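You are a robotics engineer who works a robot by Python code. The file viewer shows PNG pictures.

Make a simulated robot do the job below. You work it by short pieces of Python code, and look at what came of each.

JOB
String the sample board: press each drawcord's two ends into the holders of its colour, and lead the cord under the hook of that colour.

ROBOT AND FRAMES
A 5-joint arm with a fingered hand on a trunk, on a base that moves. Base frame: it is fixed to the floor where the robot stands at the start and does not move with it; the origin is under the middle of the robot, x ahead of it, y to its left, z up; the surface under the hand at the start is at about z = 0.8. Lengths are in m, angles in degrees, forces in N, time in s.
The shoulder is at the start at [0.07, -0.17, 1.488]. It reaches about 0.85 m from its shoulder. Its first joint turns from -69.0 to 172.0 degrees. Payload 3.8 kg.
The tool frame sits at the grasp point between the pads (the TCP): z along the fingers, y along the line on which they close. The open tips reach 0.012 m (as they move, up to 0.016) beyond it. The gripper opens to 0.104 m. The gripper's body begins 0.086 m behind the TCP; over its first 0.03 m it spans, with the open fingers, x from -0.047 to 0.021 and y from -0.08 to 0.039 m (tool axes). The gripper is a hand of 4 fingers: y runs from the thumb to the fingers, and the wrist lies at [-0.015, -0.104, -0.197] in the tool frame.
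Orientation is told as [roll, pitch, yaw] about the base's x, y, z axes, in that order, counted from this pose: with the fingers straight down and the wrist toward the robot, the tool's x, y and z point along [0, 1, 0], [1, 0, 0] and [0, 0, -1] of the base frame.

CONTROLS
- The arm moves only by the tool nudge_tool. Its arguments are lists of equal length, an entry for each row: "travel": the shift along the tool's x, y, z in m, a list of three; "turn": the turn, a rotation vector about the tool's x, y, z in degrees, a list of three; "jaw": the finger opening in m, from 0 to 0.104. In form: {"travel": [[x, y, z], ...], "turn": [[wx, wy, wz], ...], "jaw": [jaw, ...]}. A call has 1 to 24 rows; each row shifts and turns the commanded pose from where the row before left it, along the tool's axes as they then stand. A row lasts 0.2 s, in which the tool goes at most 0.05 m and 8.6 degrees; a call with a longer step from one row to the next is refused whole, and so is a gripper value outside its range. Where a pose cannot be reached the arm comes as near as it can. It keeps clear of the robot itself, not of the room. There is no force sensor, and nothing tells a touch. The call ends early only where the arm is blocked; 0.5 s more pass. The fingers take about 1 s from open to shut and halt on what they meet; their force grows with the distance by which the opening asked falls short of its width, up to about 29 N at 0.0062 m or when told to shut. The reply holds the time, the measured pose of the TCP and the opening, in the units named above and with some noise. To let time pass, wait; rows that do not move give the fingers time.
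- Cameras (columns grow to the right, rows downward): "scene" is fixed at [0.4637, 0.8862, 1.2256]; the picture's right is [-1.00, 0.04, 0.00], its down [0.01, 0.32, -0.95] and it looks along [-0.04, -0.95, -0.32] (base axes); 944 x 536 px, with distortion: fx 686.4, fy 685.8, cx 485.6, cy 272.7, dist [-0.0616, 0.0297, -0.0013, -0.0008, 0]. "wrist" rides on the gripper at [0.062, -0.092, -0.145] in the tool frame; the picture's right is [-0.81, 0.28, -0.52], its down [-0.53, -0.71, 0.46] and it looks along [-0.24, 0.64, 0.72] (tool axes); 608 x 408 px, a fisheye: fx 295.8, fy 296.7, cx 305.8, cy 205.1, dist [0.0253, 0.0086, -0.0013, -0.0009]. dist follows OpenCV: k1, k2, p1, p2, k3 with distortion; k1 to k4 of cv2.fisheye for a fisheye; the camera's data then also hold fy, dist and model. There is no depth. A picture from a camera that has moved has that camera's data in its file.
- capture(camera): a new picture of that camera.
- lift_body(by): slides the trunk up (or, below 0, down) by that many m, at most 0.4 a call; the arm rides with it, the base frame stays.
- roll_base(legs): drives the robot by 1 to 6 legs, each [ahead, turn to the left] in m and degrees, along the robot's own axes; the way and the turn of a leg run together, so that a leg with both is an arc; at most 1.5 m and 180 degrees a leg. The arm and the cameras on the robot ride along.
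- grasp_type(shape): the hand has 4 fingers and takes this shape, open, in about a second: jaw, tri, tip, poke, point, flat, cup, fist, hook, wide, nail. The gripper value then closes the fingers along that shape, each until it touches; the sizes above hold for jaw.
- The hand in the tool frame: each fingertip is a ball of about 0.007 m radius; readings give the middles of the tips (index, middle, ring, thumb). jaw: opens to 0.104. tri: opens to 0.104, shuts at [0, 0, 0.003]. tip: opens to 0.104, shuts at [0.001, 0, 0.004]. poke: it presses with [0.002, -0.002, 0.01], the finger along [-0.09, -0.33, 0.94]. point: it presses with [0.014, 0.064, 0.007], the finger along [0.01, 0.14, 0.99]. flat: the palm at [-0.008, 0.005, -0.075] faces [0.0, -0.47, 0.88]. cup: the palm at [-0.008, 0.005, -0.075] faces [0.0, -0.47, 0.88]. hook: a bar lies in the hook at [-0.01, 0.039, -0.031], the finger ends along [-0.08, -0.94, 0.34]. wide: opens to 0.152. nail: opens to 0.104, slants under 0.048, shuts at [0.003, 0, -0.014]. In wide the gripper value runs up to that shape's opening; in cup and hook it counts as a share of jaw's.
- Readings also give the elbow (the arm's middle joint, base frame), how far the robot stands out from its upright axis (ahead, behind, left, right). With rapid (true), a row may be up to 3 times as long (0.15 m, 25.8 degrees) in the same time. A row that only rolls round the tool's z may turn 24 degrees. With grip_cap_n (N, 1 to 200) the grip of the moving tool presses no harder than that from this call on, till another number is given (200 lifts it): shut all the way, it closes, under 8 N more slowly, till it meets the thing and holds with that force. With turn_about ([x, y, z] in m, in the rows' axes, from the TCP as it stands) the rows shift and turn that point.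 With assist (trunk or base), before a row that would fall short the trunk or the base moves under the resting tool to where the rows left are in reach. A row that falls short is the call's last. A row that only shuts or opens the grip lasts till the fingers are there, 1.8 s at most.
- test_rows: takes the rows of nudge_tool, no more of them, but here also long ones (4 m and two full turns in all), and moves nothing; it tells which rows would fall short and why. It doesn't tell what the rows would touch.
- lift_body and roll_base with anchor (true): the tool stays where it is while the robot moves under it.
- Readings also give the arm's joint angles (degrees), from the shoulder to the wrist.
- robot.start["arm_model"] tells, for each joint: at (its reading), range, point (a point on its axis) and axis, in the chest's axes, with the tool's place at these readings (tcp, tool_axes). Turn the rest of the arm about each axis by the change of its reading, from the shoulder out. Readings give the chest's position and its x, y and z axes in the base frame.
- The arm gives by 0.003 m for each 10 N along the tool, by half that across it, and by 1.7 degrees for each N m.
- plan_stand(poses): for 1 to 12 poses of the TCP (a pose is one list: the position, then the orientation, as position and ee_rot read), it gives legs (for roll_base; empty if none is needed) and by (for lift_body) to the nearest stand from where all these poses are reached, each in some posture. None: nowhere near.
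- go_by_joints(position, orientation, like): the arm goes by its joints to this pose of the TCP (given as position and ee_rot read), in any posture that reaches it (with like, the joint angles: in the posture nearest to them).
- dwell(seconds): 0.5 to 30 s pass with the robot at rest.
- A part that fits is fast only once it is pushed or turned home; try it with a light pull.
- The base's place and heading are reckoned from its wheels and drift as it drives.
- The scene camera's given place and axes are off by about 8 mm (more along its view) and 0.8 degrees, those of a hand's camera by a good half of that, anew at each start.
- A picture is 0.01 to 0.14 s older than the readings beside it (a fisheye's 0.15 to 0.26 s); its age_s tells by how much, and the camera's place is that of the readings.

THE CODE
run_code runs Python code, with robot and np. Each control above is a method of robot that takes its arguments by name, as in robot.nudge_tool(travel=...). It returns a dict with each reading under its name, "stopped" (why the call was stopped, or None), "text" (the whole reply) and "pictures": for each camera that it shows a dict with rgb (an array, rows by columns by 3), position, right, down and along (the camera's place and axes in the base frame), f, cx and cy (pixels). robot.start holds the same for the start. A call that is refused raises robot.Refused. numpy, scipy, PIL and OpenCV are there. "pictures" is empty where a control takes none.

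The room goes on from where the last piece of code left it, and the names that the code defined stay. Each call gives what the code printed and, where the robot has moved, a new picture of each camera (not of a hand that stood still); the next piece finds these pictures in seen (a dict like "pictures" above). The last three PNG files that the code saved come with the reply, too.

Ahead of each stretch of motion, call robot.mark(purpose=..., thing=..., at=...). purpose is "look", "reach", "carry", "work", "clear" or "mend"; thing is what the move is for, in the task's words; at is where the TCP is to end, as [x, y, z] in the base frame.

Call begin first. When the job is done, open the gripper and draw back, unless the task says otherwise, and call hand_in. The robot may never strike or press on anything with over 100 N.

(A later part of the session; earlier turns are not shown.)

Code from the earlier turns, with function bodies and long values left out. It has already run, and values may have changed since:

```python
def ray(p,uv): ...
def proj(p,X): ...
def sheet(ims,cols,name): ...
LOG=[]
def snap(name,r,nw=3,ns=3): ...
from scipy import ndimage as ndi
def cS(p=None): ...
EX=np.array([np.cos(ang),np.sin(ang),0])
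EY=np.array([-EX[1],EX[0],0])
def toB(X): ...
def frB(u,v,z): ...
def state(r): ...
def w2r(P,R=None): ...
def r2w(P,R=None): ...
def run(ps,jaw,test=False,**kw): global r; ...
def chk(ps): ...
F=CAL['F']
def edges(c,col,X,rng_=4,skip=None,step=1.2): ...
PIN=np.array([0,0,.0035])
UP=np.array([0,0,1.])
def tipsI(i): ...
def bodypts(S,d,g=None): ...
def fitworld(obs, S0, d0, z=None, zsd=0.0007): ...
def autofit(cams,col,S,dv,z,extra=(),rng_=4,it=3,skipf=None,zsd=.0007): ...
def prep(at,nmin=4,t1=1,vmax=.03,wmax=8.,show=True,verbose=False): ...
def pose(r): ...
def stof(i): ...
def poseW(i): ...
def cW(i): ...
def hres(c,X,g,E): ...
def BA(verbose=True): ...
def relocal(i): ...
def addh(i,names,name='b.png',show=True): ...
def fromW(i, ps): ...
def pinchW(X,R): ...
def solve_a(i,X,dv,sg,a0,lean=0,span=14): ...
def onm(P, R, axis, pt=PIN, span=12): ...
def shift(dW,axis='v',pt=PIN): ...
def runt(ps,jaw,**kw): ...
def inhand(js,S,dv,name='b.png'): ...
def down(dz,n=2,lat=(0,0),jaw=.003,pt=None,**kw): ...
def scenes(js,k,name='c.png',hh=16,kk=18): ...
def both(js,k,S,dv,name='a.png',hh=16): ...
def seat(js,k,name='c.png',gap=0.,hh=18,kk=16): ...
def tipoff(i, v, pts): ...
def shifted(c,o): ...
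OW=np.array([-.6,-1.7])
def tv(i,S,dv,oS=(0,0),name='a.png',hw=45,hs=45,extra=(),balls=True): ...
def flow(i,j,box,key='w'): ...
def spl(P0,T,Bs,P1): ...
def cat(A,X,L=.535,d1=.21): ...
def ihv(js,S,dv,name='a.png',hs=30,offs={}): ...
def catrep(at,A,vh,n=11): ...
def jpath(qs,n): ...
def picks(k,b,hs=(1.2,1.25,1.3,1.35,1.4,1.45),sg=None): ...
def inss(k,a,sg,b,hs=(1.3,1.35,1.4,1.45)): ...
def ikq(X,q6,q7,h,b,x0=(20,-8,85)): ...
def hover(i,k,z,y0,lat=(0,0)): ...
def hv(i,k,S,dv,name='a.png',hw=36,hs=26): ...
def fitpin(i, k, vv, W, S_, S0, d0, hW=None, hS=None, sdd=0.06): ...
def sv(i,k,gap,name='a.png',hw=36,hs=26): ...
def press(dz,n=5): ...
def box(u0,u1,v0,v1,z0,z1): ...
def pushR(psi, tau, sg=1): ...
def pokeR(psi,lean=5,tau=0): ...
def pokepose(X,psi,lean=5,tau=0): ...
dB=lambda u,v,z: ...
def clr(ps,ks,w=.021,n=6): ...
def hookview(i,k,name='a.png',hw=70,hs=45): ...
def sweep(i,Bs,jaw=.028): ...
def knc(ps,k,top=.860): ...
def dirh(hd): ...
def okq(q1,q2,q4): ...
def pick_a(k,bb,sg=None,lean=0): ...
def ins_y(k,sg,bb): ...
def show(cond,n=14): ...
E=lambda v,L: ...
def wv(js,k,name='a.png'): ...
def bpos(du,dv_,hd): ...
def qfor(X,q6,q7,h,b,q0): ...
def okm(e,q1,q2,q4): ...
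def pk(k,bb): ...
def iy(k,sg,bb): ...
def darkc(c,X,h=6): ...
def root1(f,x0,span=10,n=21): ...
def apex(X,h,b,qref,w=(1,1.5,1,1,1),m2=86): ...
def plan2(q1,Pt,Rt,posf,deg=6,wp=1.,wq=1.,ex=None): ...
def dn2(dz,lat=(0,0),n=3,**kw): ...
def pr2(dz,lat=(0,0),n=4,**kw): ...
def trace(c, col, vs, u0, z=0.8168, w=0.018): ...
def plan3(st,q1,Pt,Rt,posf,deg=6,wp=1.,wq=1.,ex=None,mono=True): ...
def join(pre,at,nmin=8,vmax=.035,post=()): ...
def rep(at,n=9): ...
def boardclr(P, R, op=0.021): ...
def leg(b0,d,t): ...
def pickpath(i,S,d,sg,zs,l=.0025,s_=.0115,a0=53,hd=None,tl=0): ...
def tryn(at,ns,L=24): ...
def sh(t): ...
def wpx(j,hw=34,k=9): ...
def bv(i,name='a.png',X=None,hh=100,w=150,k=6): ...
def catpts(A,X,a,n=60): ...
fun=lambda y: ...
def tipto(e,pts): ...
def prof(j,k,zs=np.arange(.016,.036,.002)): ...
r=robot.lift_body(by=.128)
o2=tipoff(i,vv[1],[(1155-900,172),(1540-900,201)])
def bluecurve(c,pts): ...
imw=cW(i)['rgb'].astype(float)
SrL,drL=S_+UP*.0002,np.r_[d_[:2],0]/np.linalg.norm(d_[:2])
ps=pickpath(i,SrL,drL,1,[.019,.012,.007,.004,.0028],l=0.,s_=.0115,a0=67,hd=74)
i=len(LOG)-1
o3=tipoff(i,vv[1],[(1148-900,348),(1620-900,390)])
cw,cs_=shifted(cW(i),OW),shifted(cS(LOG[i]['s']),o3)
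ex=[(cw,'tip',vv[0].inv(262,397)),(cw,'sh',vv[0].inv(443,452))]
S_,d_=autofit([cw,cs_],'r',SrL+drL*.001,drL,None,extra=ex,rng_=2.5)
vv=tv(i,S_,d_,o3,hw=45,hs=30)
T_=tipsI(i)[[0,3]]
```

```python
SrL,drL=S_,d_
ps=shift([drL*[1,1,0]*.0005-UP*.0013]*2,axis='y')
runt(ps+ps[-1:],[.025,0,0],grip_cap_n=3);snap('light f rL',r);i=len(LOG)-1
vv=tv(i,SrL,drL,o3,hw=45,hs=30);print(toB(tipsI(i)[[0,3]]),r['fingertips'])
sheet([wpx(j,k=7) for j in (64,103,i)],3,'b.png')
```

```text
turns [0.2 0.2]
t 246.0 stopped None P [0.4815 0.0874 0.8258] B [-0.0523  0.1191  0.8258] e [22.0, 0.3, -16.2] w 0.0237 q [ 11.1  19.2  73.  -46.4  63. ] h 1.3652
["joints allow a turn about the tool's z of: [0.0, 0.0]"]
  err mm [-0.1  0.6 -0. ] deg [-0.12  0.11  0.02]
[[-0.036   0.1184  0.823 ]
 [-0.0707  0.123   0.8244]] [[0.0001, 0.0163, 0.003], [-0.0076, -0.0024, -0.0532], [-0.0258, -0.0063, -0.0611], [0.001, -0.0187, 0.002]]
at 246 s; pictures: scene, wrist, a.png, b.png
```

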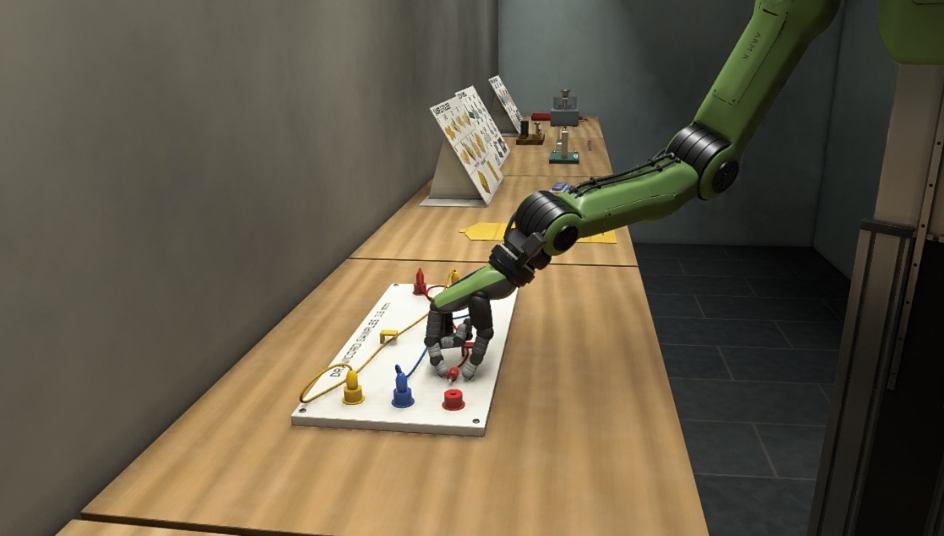

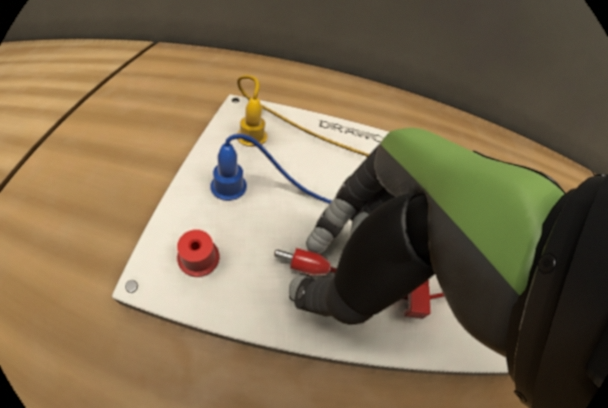

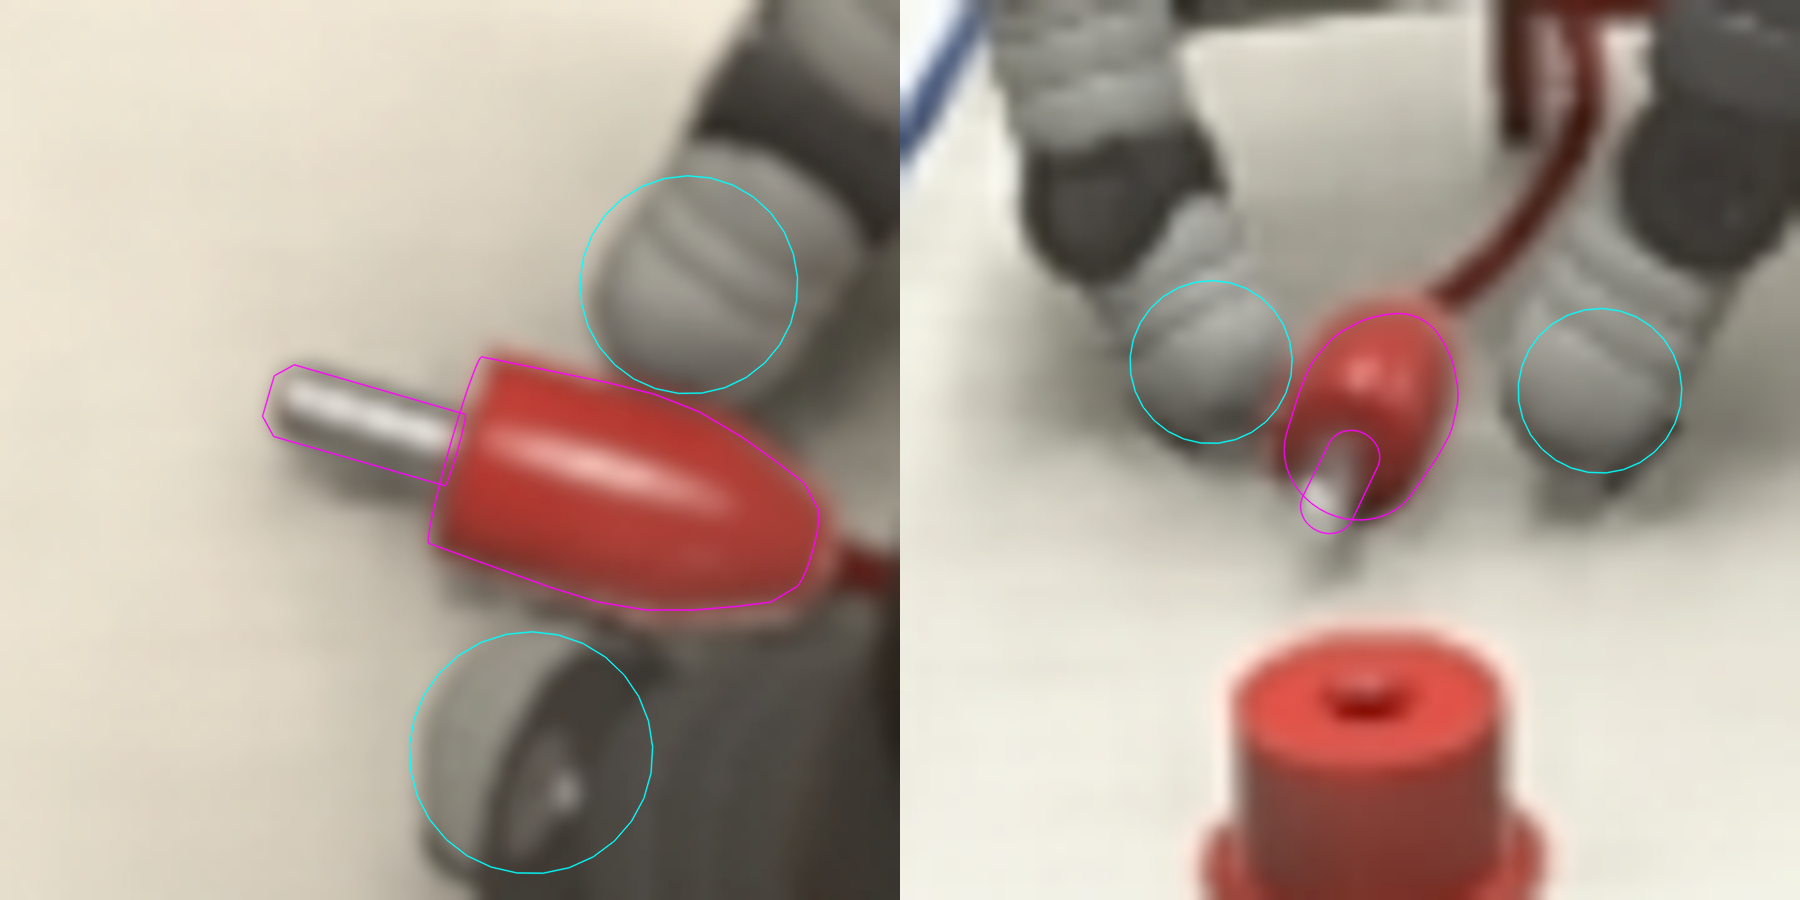

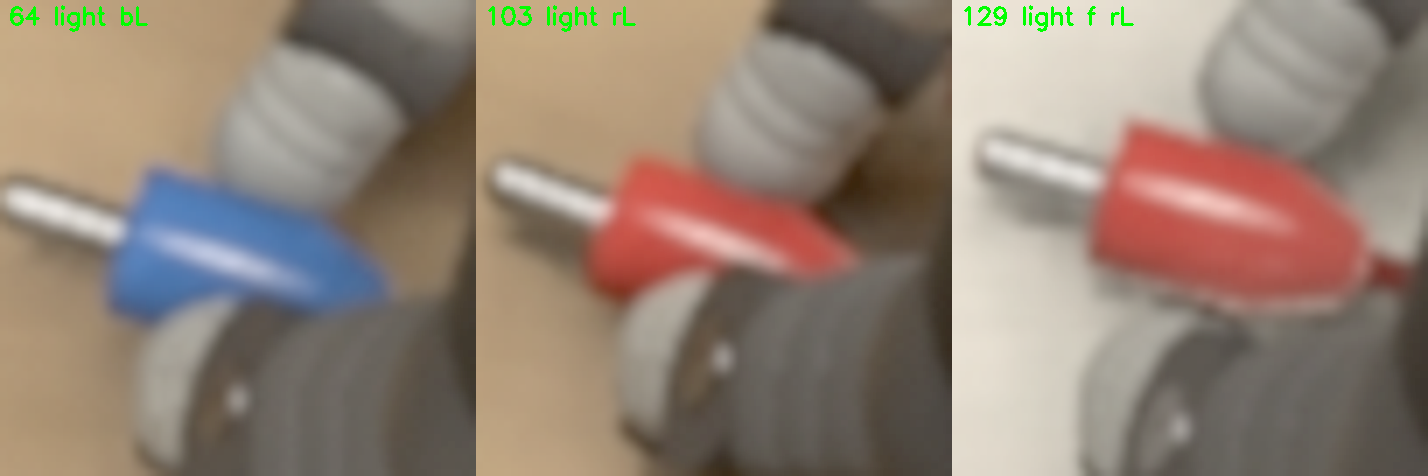

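```python
Pc,Rc=pose(r)
runt([(Pc,Rc)]*2,0.,grip_cap_n=7);snap('light2 f rL',r);i=len(LOG)-1
vv=tv(i,SrL,drL,o3,hw=45,hs=30);print(toB(tipsI(i)[[0,3]]),r['fingertips'])
sheet([wpx(j,k=7) for j in (64,103,i)],3,'b.png')
```

```text
t 246.9 stopped None P [0.4812 0.0863 0.8255] B [-0.0524  0.118   0.8255] e [21.8, 0.2, -16.2] w 0.0177 q [ 11.   19.3  72.9 -46.4  63. ] h 1.3652
["joints allow a turn about the tool's z of: [0.0, 0.0]"]
  err mm [-0.3 -1.1 -0.3] deg [-0.14  0.02 -0.04]
[[-0.0396  0.118   0.8237]
 [-0.0665  0.122   0.8243]] [[0.0008, 0.0127, 0.0022], [-0.0094, -0.0032, -0.0567], [-0.0248, -0.0051, -0.0644], [0.0017, -0.0145, 0.002]]
at 247 s; pictures: scene, wrist, a.png, b.png
```

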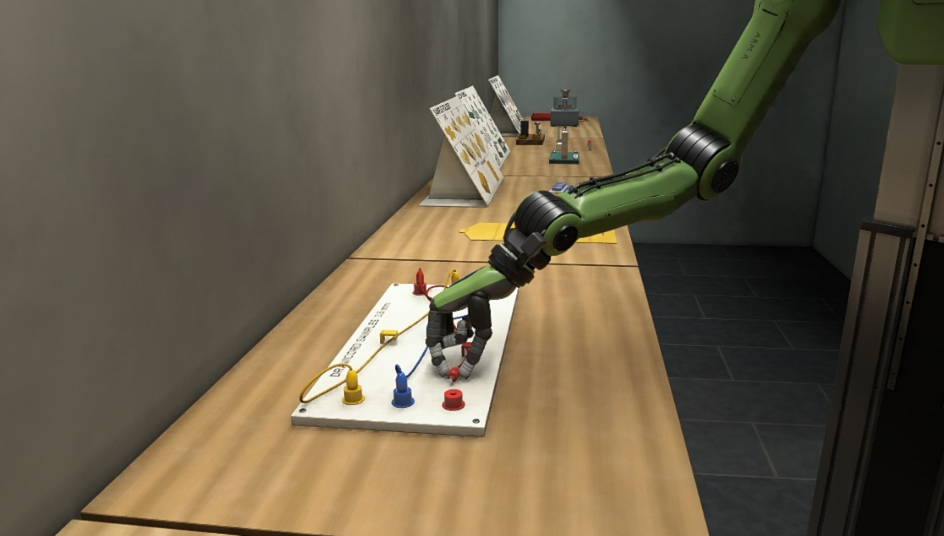

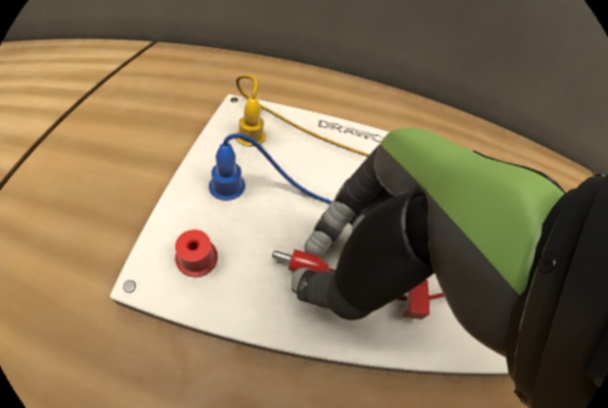

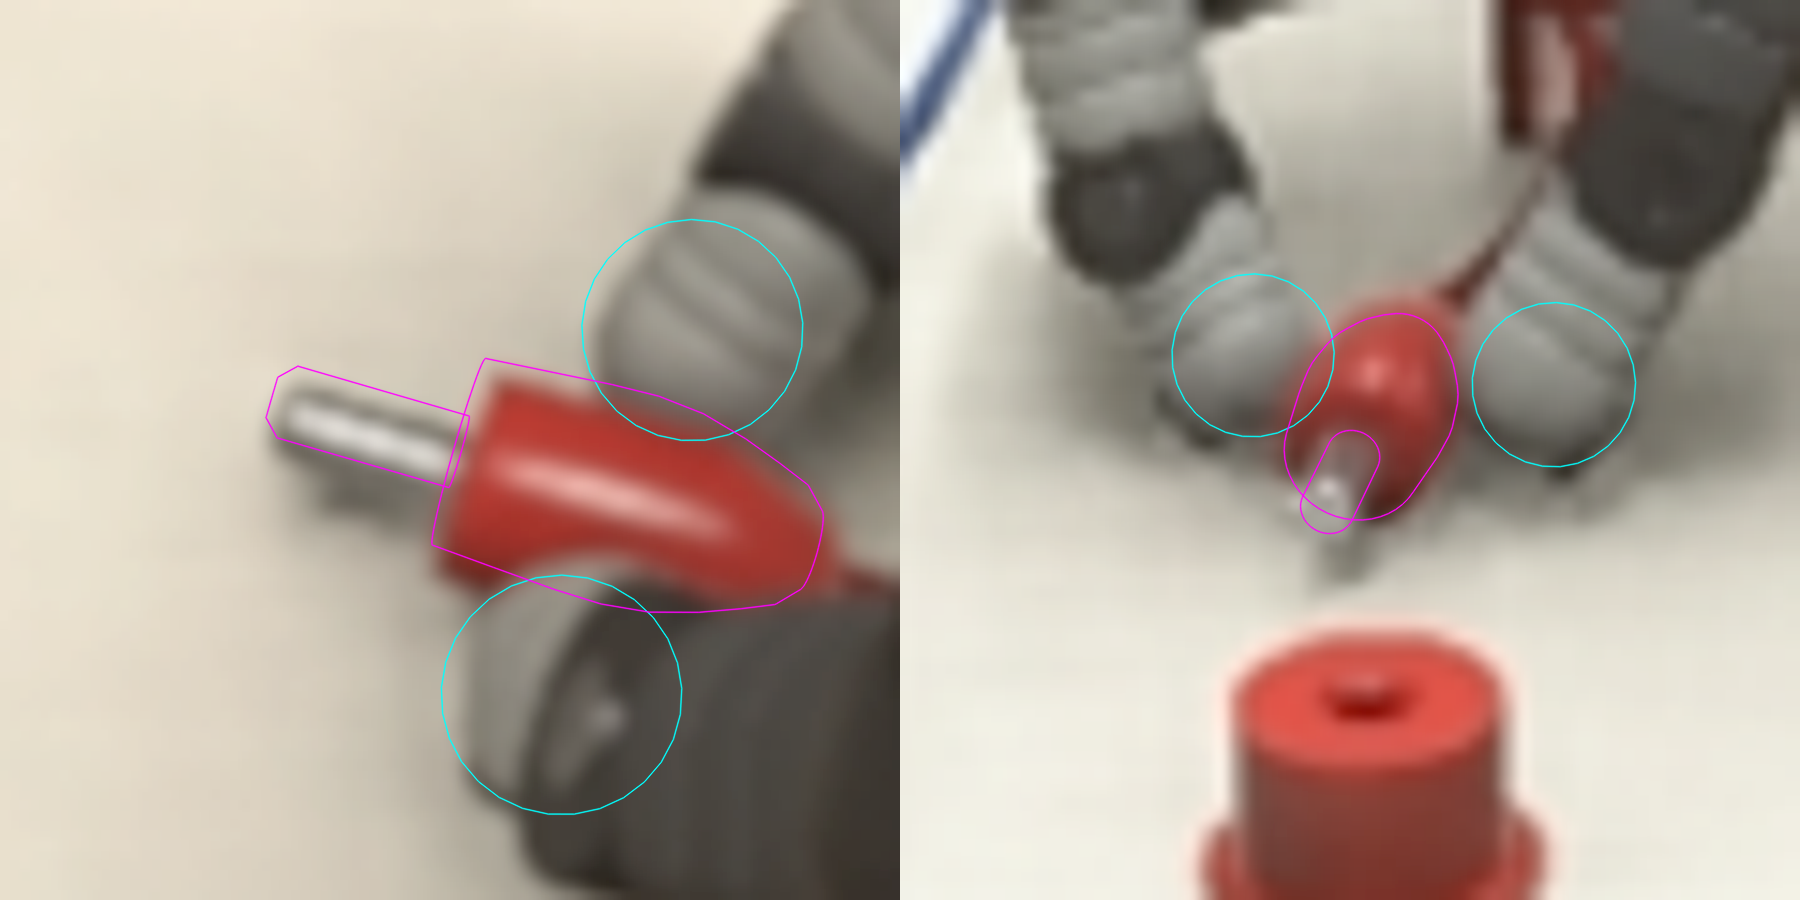

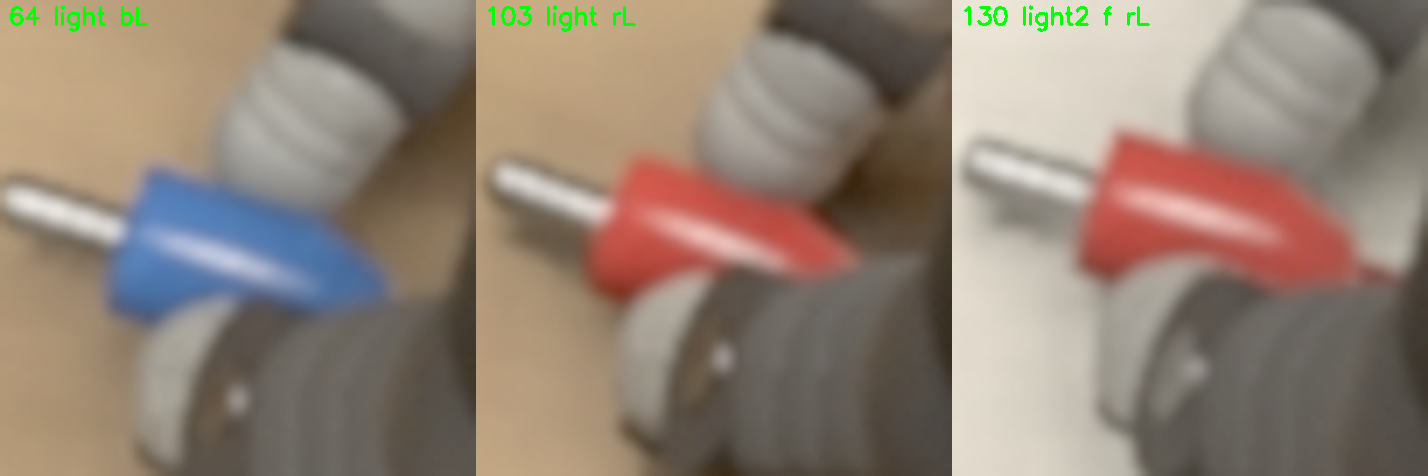

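```python
robot.mark(purpose='carry',thing="red drawcord's left end",at=[float(x) for x in w2r(F['hrL']+UP*.035)])
ps=shift([UP*z+EY*y for z,y in ((.001,0),(.0025,0),(.006,0),(.013,.001),(.022,.004),(.026,.007),(.026,.007))],axis='y')
runt(ps,0.,grip_cap_n=5);snap('lift f rL',r);i=len(LOG)-1
Pw,Rw=poseW(i-1);dg=Rw.T@drL;Sg=Rw.T@(SrL-EX*.001-Pw);Pw,Rw=poseW(i)
vv=tv(i,Pw+Rw@Sg,Rw@dg,o3,hw=45,hs=30);print(toB(tipsI(i)[[0,3]]),r['fingertips'])
sheet([wpx(j,k=7) for j in (66,105,i)],3,'b.png')
```

```text
turns [-0.1 -0.2 -0.4 -0.8 -0.9 -0.7 -0.7]
t 248.4 stopped None P [0.4825 0.0934 0.8515] B [-0.0523  0.1252  0.8515] e [21.2, 0.0, -15.9] w 0.0151 q [ 11.3  19.6  78.2 -52.2  62.2] h 1.3652
["joints allow a turn about the tool's z of: [0.0, 0.0]"]
  err mm [ 0.1  0.1 -0. ] deg [-0.05 -0.21  0.36]
[[-0.0406  0.1261  0.8494]
 [-0.0655  0.1278  0.8501]] [[0.0013, 0.0115, 0.0028], [-0.0078, -0.0034, -0.0541], [-0.0247, -0.0062, -0.061], [0.0006, -0.0134, 0.0017]]
at 248 s; pictures: scene, wrist, a.png, b.png
```

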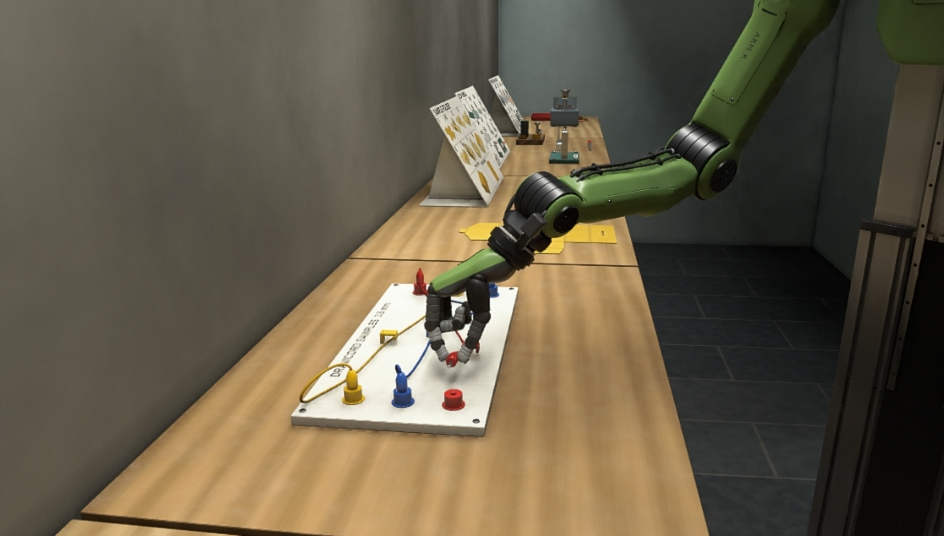

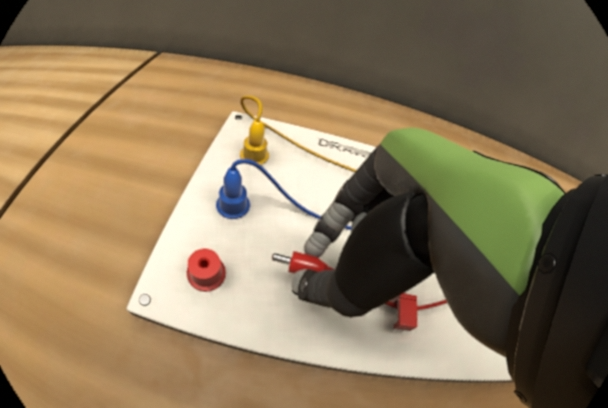

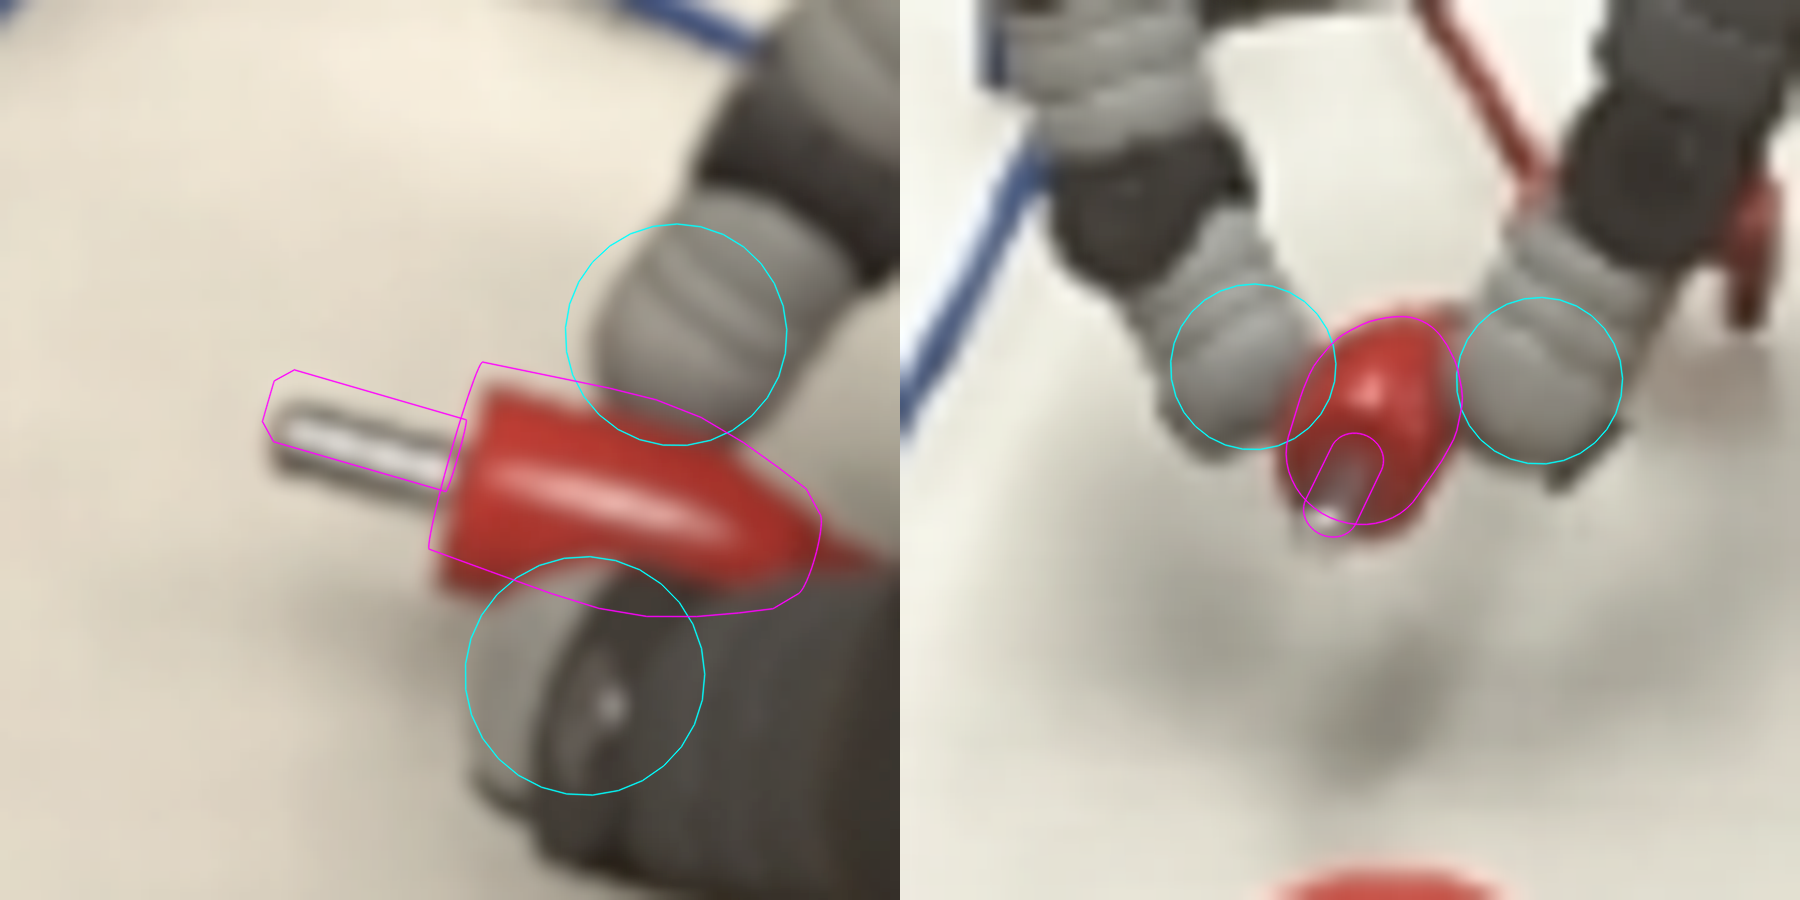

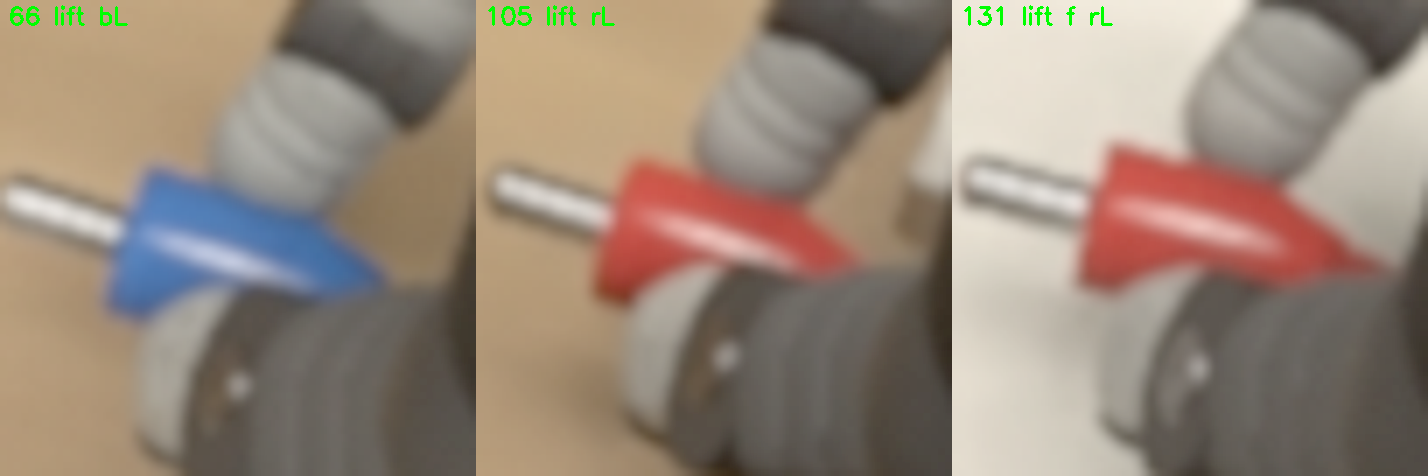

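```python
o4=tipoff(i,vv[1],[(1245-900,370),(1545-900,388)]);print(o4)
cw,cs_=shifted(cW(i),OW),shifted(cS(LOG[i]['s']),o4)
ex=[(cw,'tip',vv[0].inv(278,435)),(cw,'sh',vv[0].inv(458,485))]
S_,d_=autofit([cw,cs_],'r',Pw+Rw@Sg-UP*.0015,Rw@dg,None,extra=ex,rng_=2.5,skipf=lambda c,p:(c is cw and p[1]>vv[0].inv(0,560)[1]))
vv=tv(i,S_,d_,o4,hw=45,hs=30)
Sg,dg=Rw.T@(S_-Pw),Rw.T@d_;t_=(PIN-Sg)@dg;print(Sg,dg,'a',np.degrees(np.arccos(dg[2])),'s',-t_,'off',(Sg+dg*t_-PIN)*1e3)
q,h,b=state(r);Pc,Rc=pose(r)
y_,Pt,Rt,q1=hover(i,'rL',.011,-7);print(y_,q1,toB(r2w(Pt)))
at=plan3((Pc,Rc),q1,Pt,Rt,spl(Pc,[.35,.7],[(-.057,.15,.873),(-.068,.178,.879)],Pt),deg=6)
for t in np.linspace(0,1,11):
    P,R,qq=at(t);Pw_,Rw_=r2w(P,R);dd=Rw_@dg;print(round(t,2),toB(Pw_).round(3),qq.round(),'tip',toB(Pw_+Rw_@(Sg+dg*.012)).round(3),'cam',toB(Pw_+Rw_@[.062,-.092,-.145]).round(3))
ps=prep(at,nmin=14,vmax=.02);knc(ps,'bL')
```

```text
[-0.4048  0.8256]
S [-0.052   0.1371  0.8451] mid z 0.8451 heading 80.3 pitch 0.0 cost 30.9
S [-0.0523  0.137   0.8454] mid z 0.8453 heading 80.3 pitch 0.9 cost 35.5
S [-0.0524  0.137   0.8456] mid z 0.8454 heading 80.4 pitch 1.1 cost 38.8
[ 0.0088 -0.0014  0.0097] [ 0.9337 -0.1092  0.3411] a 70.05459331629045 s 0.010538315386552869 off [-0.995  -0.2933  2.6293]
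-4.097569757755163 [  6.4842   9.4548  68.2455   3.0956 -63.018 ] [-0.068   0.19    0.8644]
0.0 [-0.052  0.125  0.851] [ 11.  20.  78. -52.  62.] tip [-0.052  0.149  0.846] cam [-0.143  0.141  1.009]
0.1 [-0.053  0.132  0.858] [ 10.  20.  80. -46.  50.] tip [-0.057  0.155  0.85 ] cam [-0.166  0.139  1.002]
0.2 [-0.054  0.139  0.865] [  9.  19.  81. -40.  37.] tip [-0.061  0.16   0.854] cam [-0.186  0.135  0.991]
0.3 [-0.056  0.146  0.871] [  7.  19.  82. -34.  24.] tip [-0.064  0.165  0.857] cam [-0.203  0.129  0.977]
0.4 [-0.059  0.154  0.875] [  6.  18.  82. -29.  12.] tip [-0.067  0.171  0.859] cam [-0.217  0.123  0.961]
0.5 [-0.062  0.163  0.878] [  6.  16.  82. -23.  -0.] tip [-0.07   0.177  0.86 ] cam [-0.227  0.118  0.943]
0.6 [-0.065  0.171  0.88 ] [  5.  15.  81. -17. -13.] tip [-0.072  0.182  0.859] cam [-0.233  0.114  0.924]
0.7 [-0.068  0.178  0.879] [  5.  13.  79. -12. -25.] tip [-0.072  0.186  0.856] cam [-0.235  0.109  0.904]
0.8 [-0.069  0.183  0.876] [  5.  12.  76.  -7. -38.] tip [-0.07   0.189  0.852] cam [-0.233  0.104  0.883]
0.9 [-0.069  0.187  0.871] [  6.  11.  73.  -2. -50.] tip [-0.066  0.19   0.846] cam [-0.228  0.098  0.864]
1.0 [-0.068  0.19   0.864] [  6.   9.  68.   3. -63.] tip [-0.062  0.19   0.841] cam [-0.221  0.091  0.846]
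rows 19 (np.float64(0.006), np.float64(7.77)) q range [  5.   9.  68. -51. -63.] [11. 20. 82.  3. 60.]
max u [-0.02  -0.003 -0.017 -0.063 -0.013 -0.019 -0.054 -0.147 -0.166 -0.014] 
min z [0.889 0.876 0.85  0.849 0.868 0.905 0.92  0.846 0.934 0.862]
bL [55. 51. 46. 42. 38. 35. 34. 34. 36. 39. 42. 46. 49. 51. 53. 53. 52. 50. 50.]
at 248 s; pictures: scene, wrist, a.png
```

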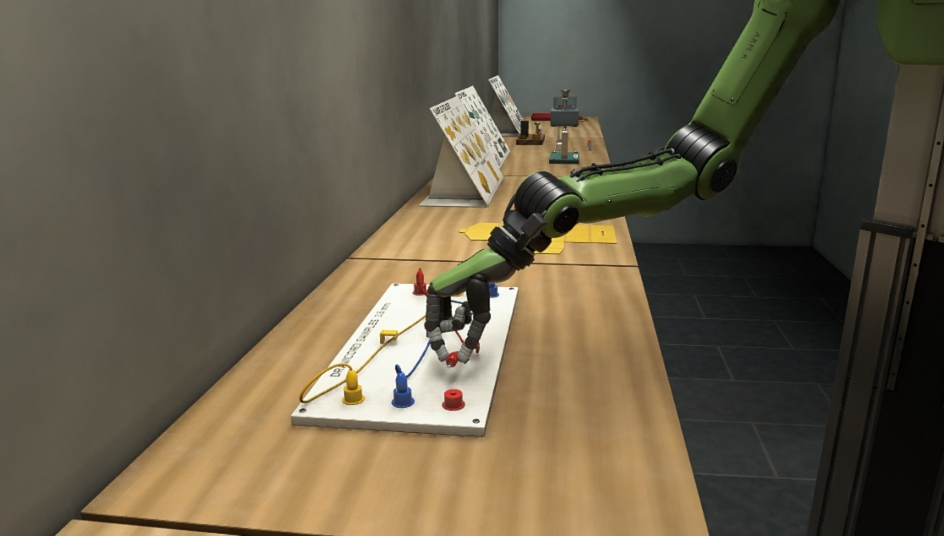

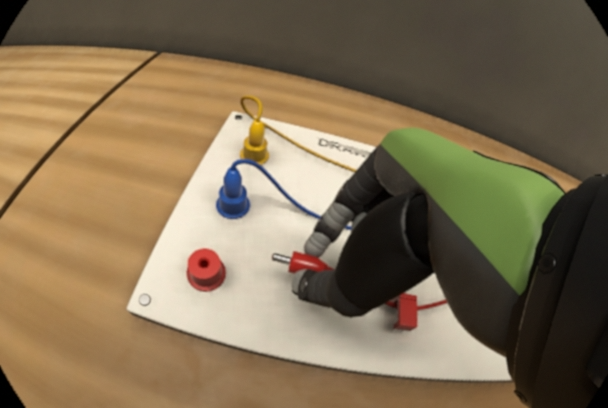

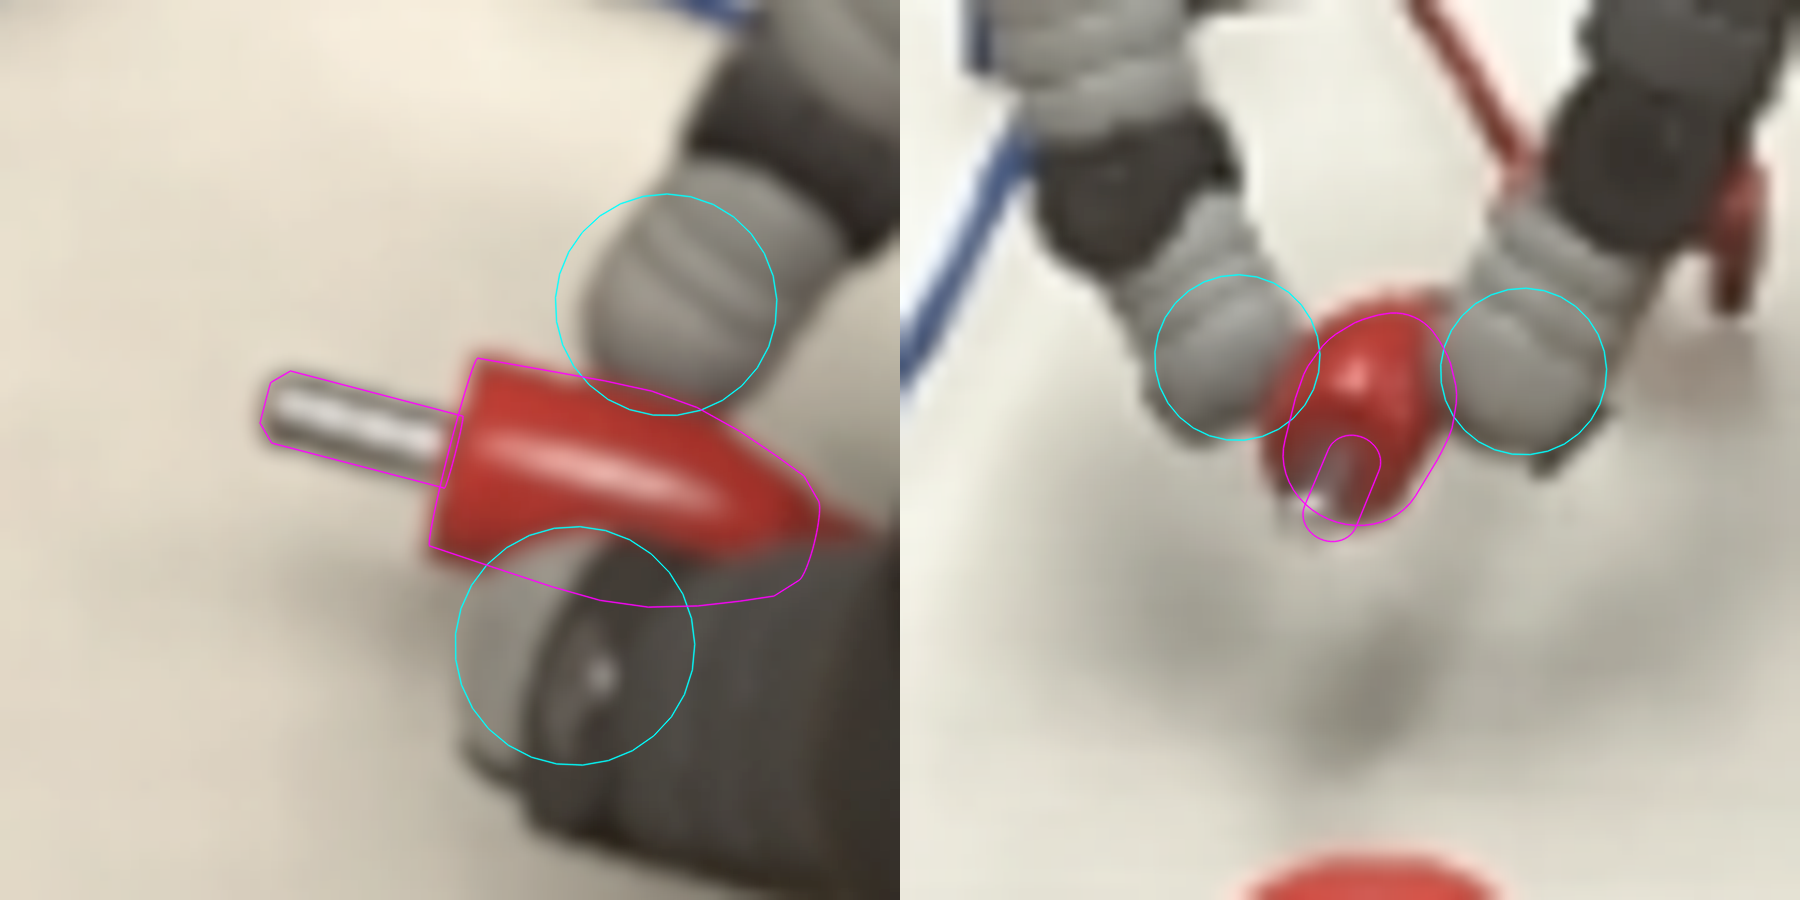

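```python
dg=np.array([np.sin(np.radians(68.5)),-.085,np.cos(np.radians(68.5))]);dg/=np.linalg.norm(dg);Sg=np.array([.009,-.0008,.0093])
y_,Pt,Rt,q1=hover(i,'rL',.011,-7);print(y_,q1,toB(r2w(Pt)))
at=plan3((Pc,Rc),q1,Pt,Rt,spl(Pc,[.35,.7],[(-.057,.15,.870),(-.067,.178,.875)],Pt),deg=6)
ps=prep(at,nmin=19,vmax=.02);knc(ps,'bL');assert len(ps)<=23
run(ps+ps[-1:],0.,grip_cap_n=4);snap('hover f rL',r,nw=4,ns=6);i=len(LOG)-1
addh(i,['hrL'],show=False);vv=hv(i,'rL',Sg,dg);bv(i,name='b.png',hh=110,k=5)
```

```text
-4.955249936964768 [  6.564    9.5158  69.7102  -0.4797 -63.0536] [-0.0673  0.1897  0.8645]
rows 19 (np.float64(0.0058), np.float64(7.71)) q range [  6.  10.  70. -51. -63.] [11. 20. 82. -0. 60.]
max u [-0.02  -0.003 -0.017 -0.063 -0.013 -0.019 -0.054 -0.147 -0.166 -0.014] 
min z [0.89  0.875 0.85  0.849 0.868 0.905 0.92  0.852 0.942 0.861]
bL [55. 51. 46. 41. 38. 35. 33. 33. 34. 36. 39. 43. 46. 49. 51. 52. 51. 50. 49.]
t 252.6 stopped None P [0.4783 0.1592 0.8634] B [-0.0673  0.1894  0.8634] e [-68.5, -5.2, 83.0] w 0.0151 q [  6.6   9.5  69.5   0.  -62.8] h 1.3652
["joints allow a turn about the tool's z of: [0.0, 0.0]"]
  err mm [-0.  -0.3 -1.1] deg [ 0.36 -0.04 -0.11]
132 n [-0.6 -0.6 -0.5 -0.2  0.1  0. ] {'hrL': 29}
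tip-hole (u,v,z) mm [-0.5 -0.8  9.4] tilt deg [-0.   0.4]
at 253 s; pictures: scene, wrist, a.png, b.png
```

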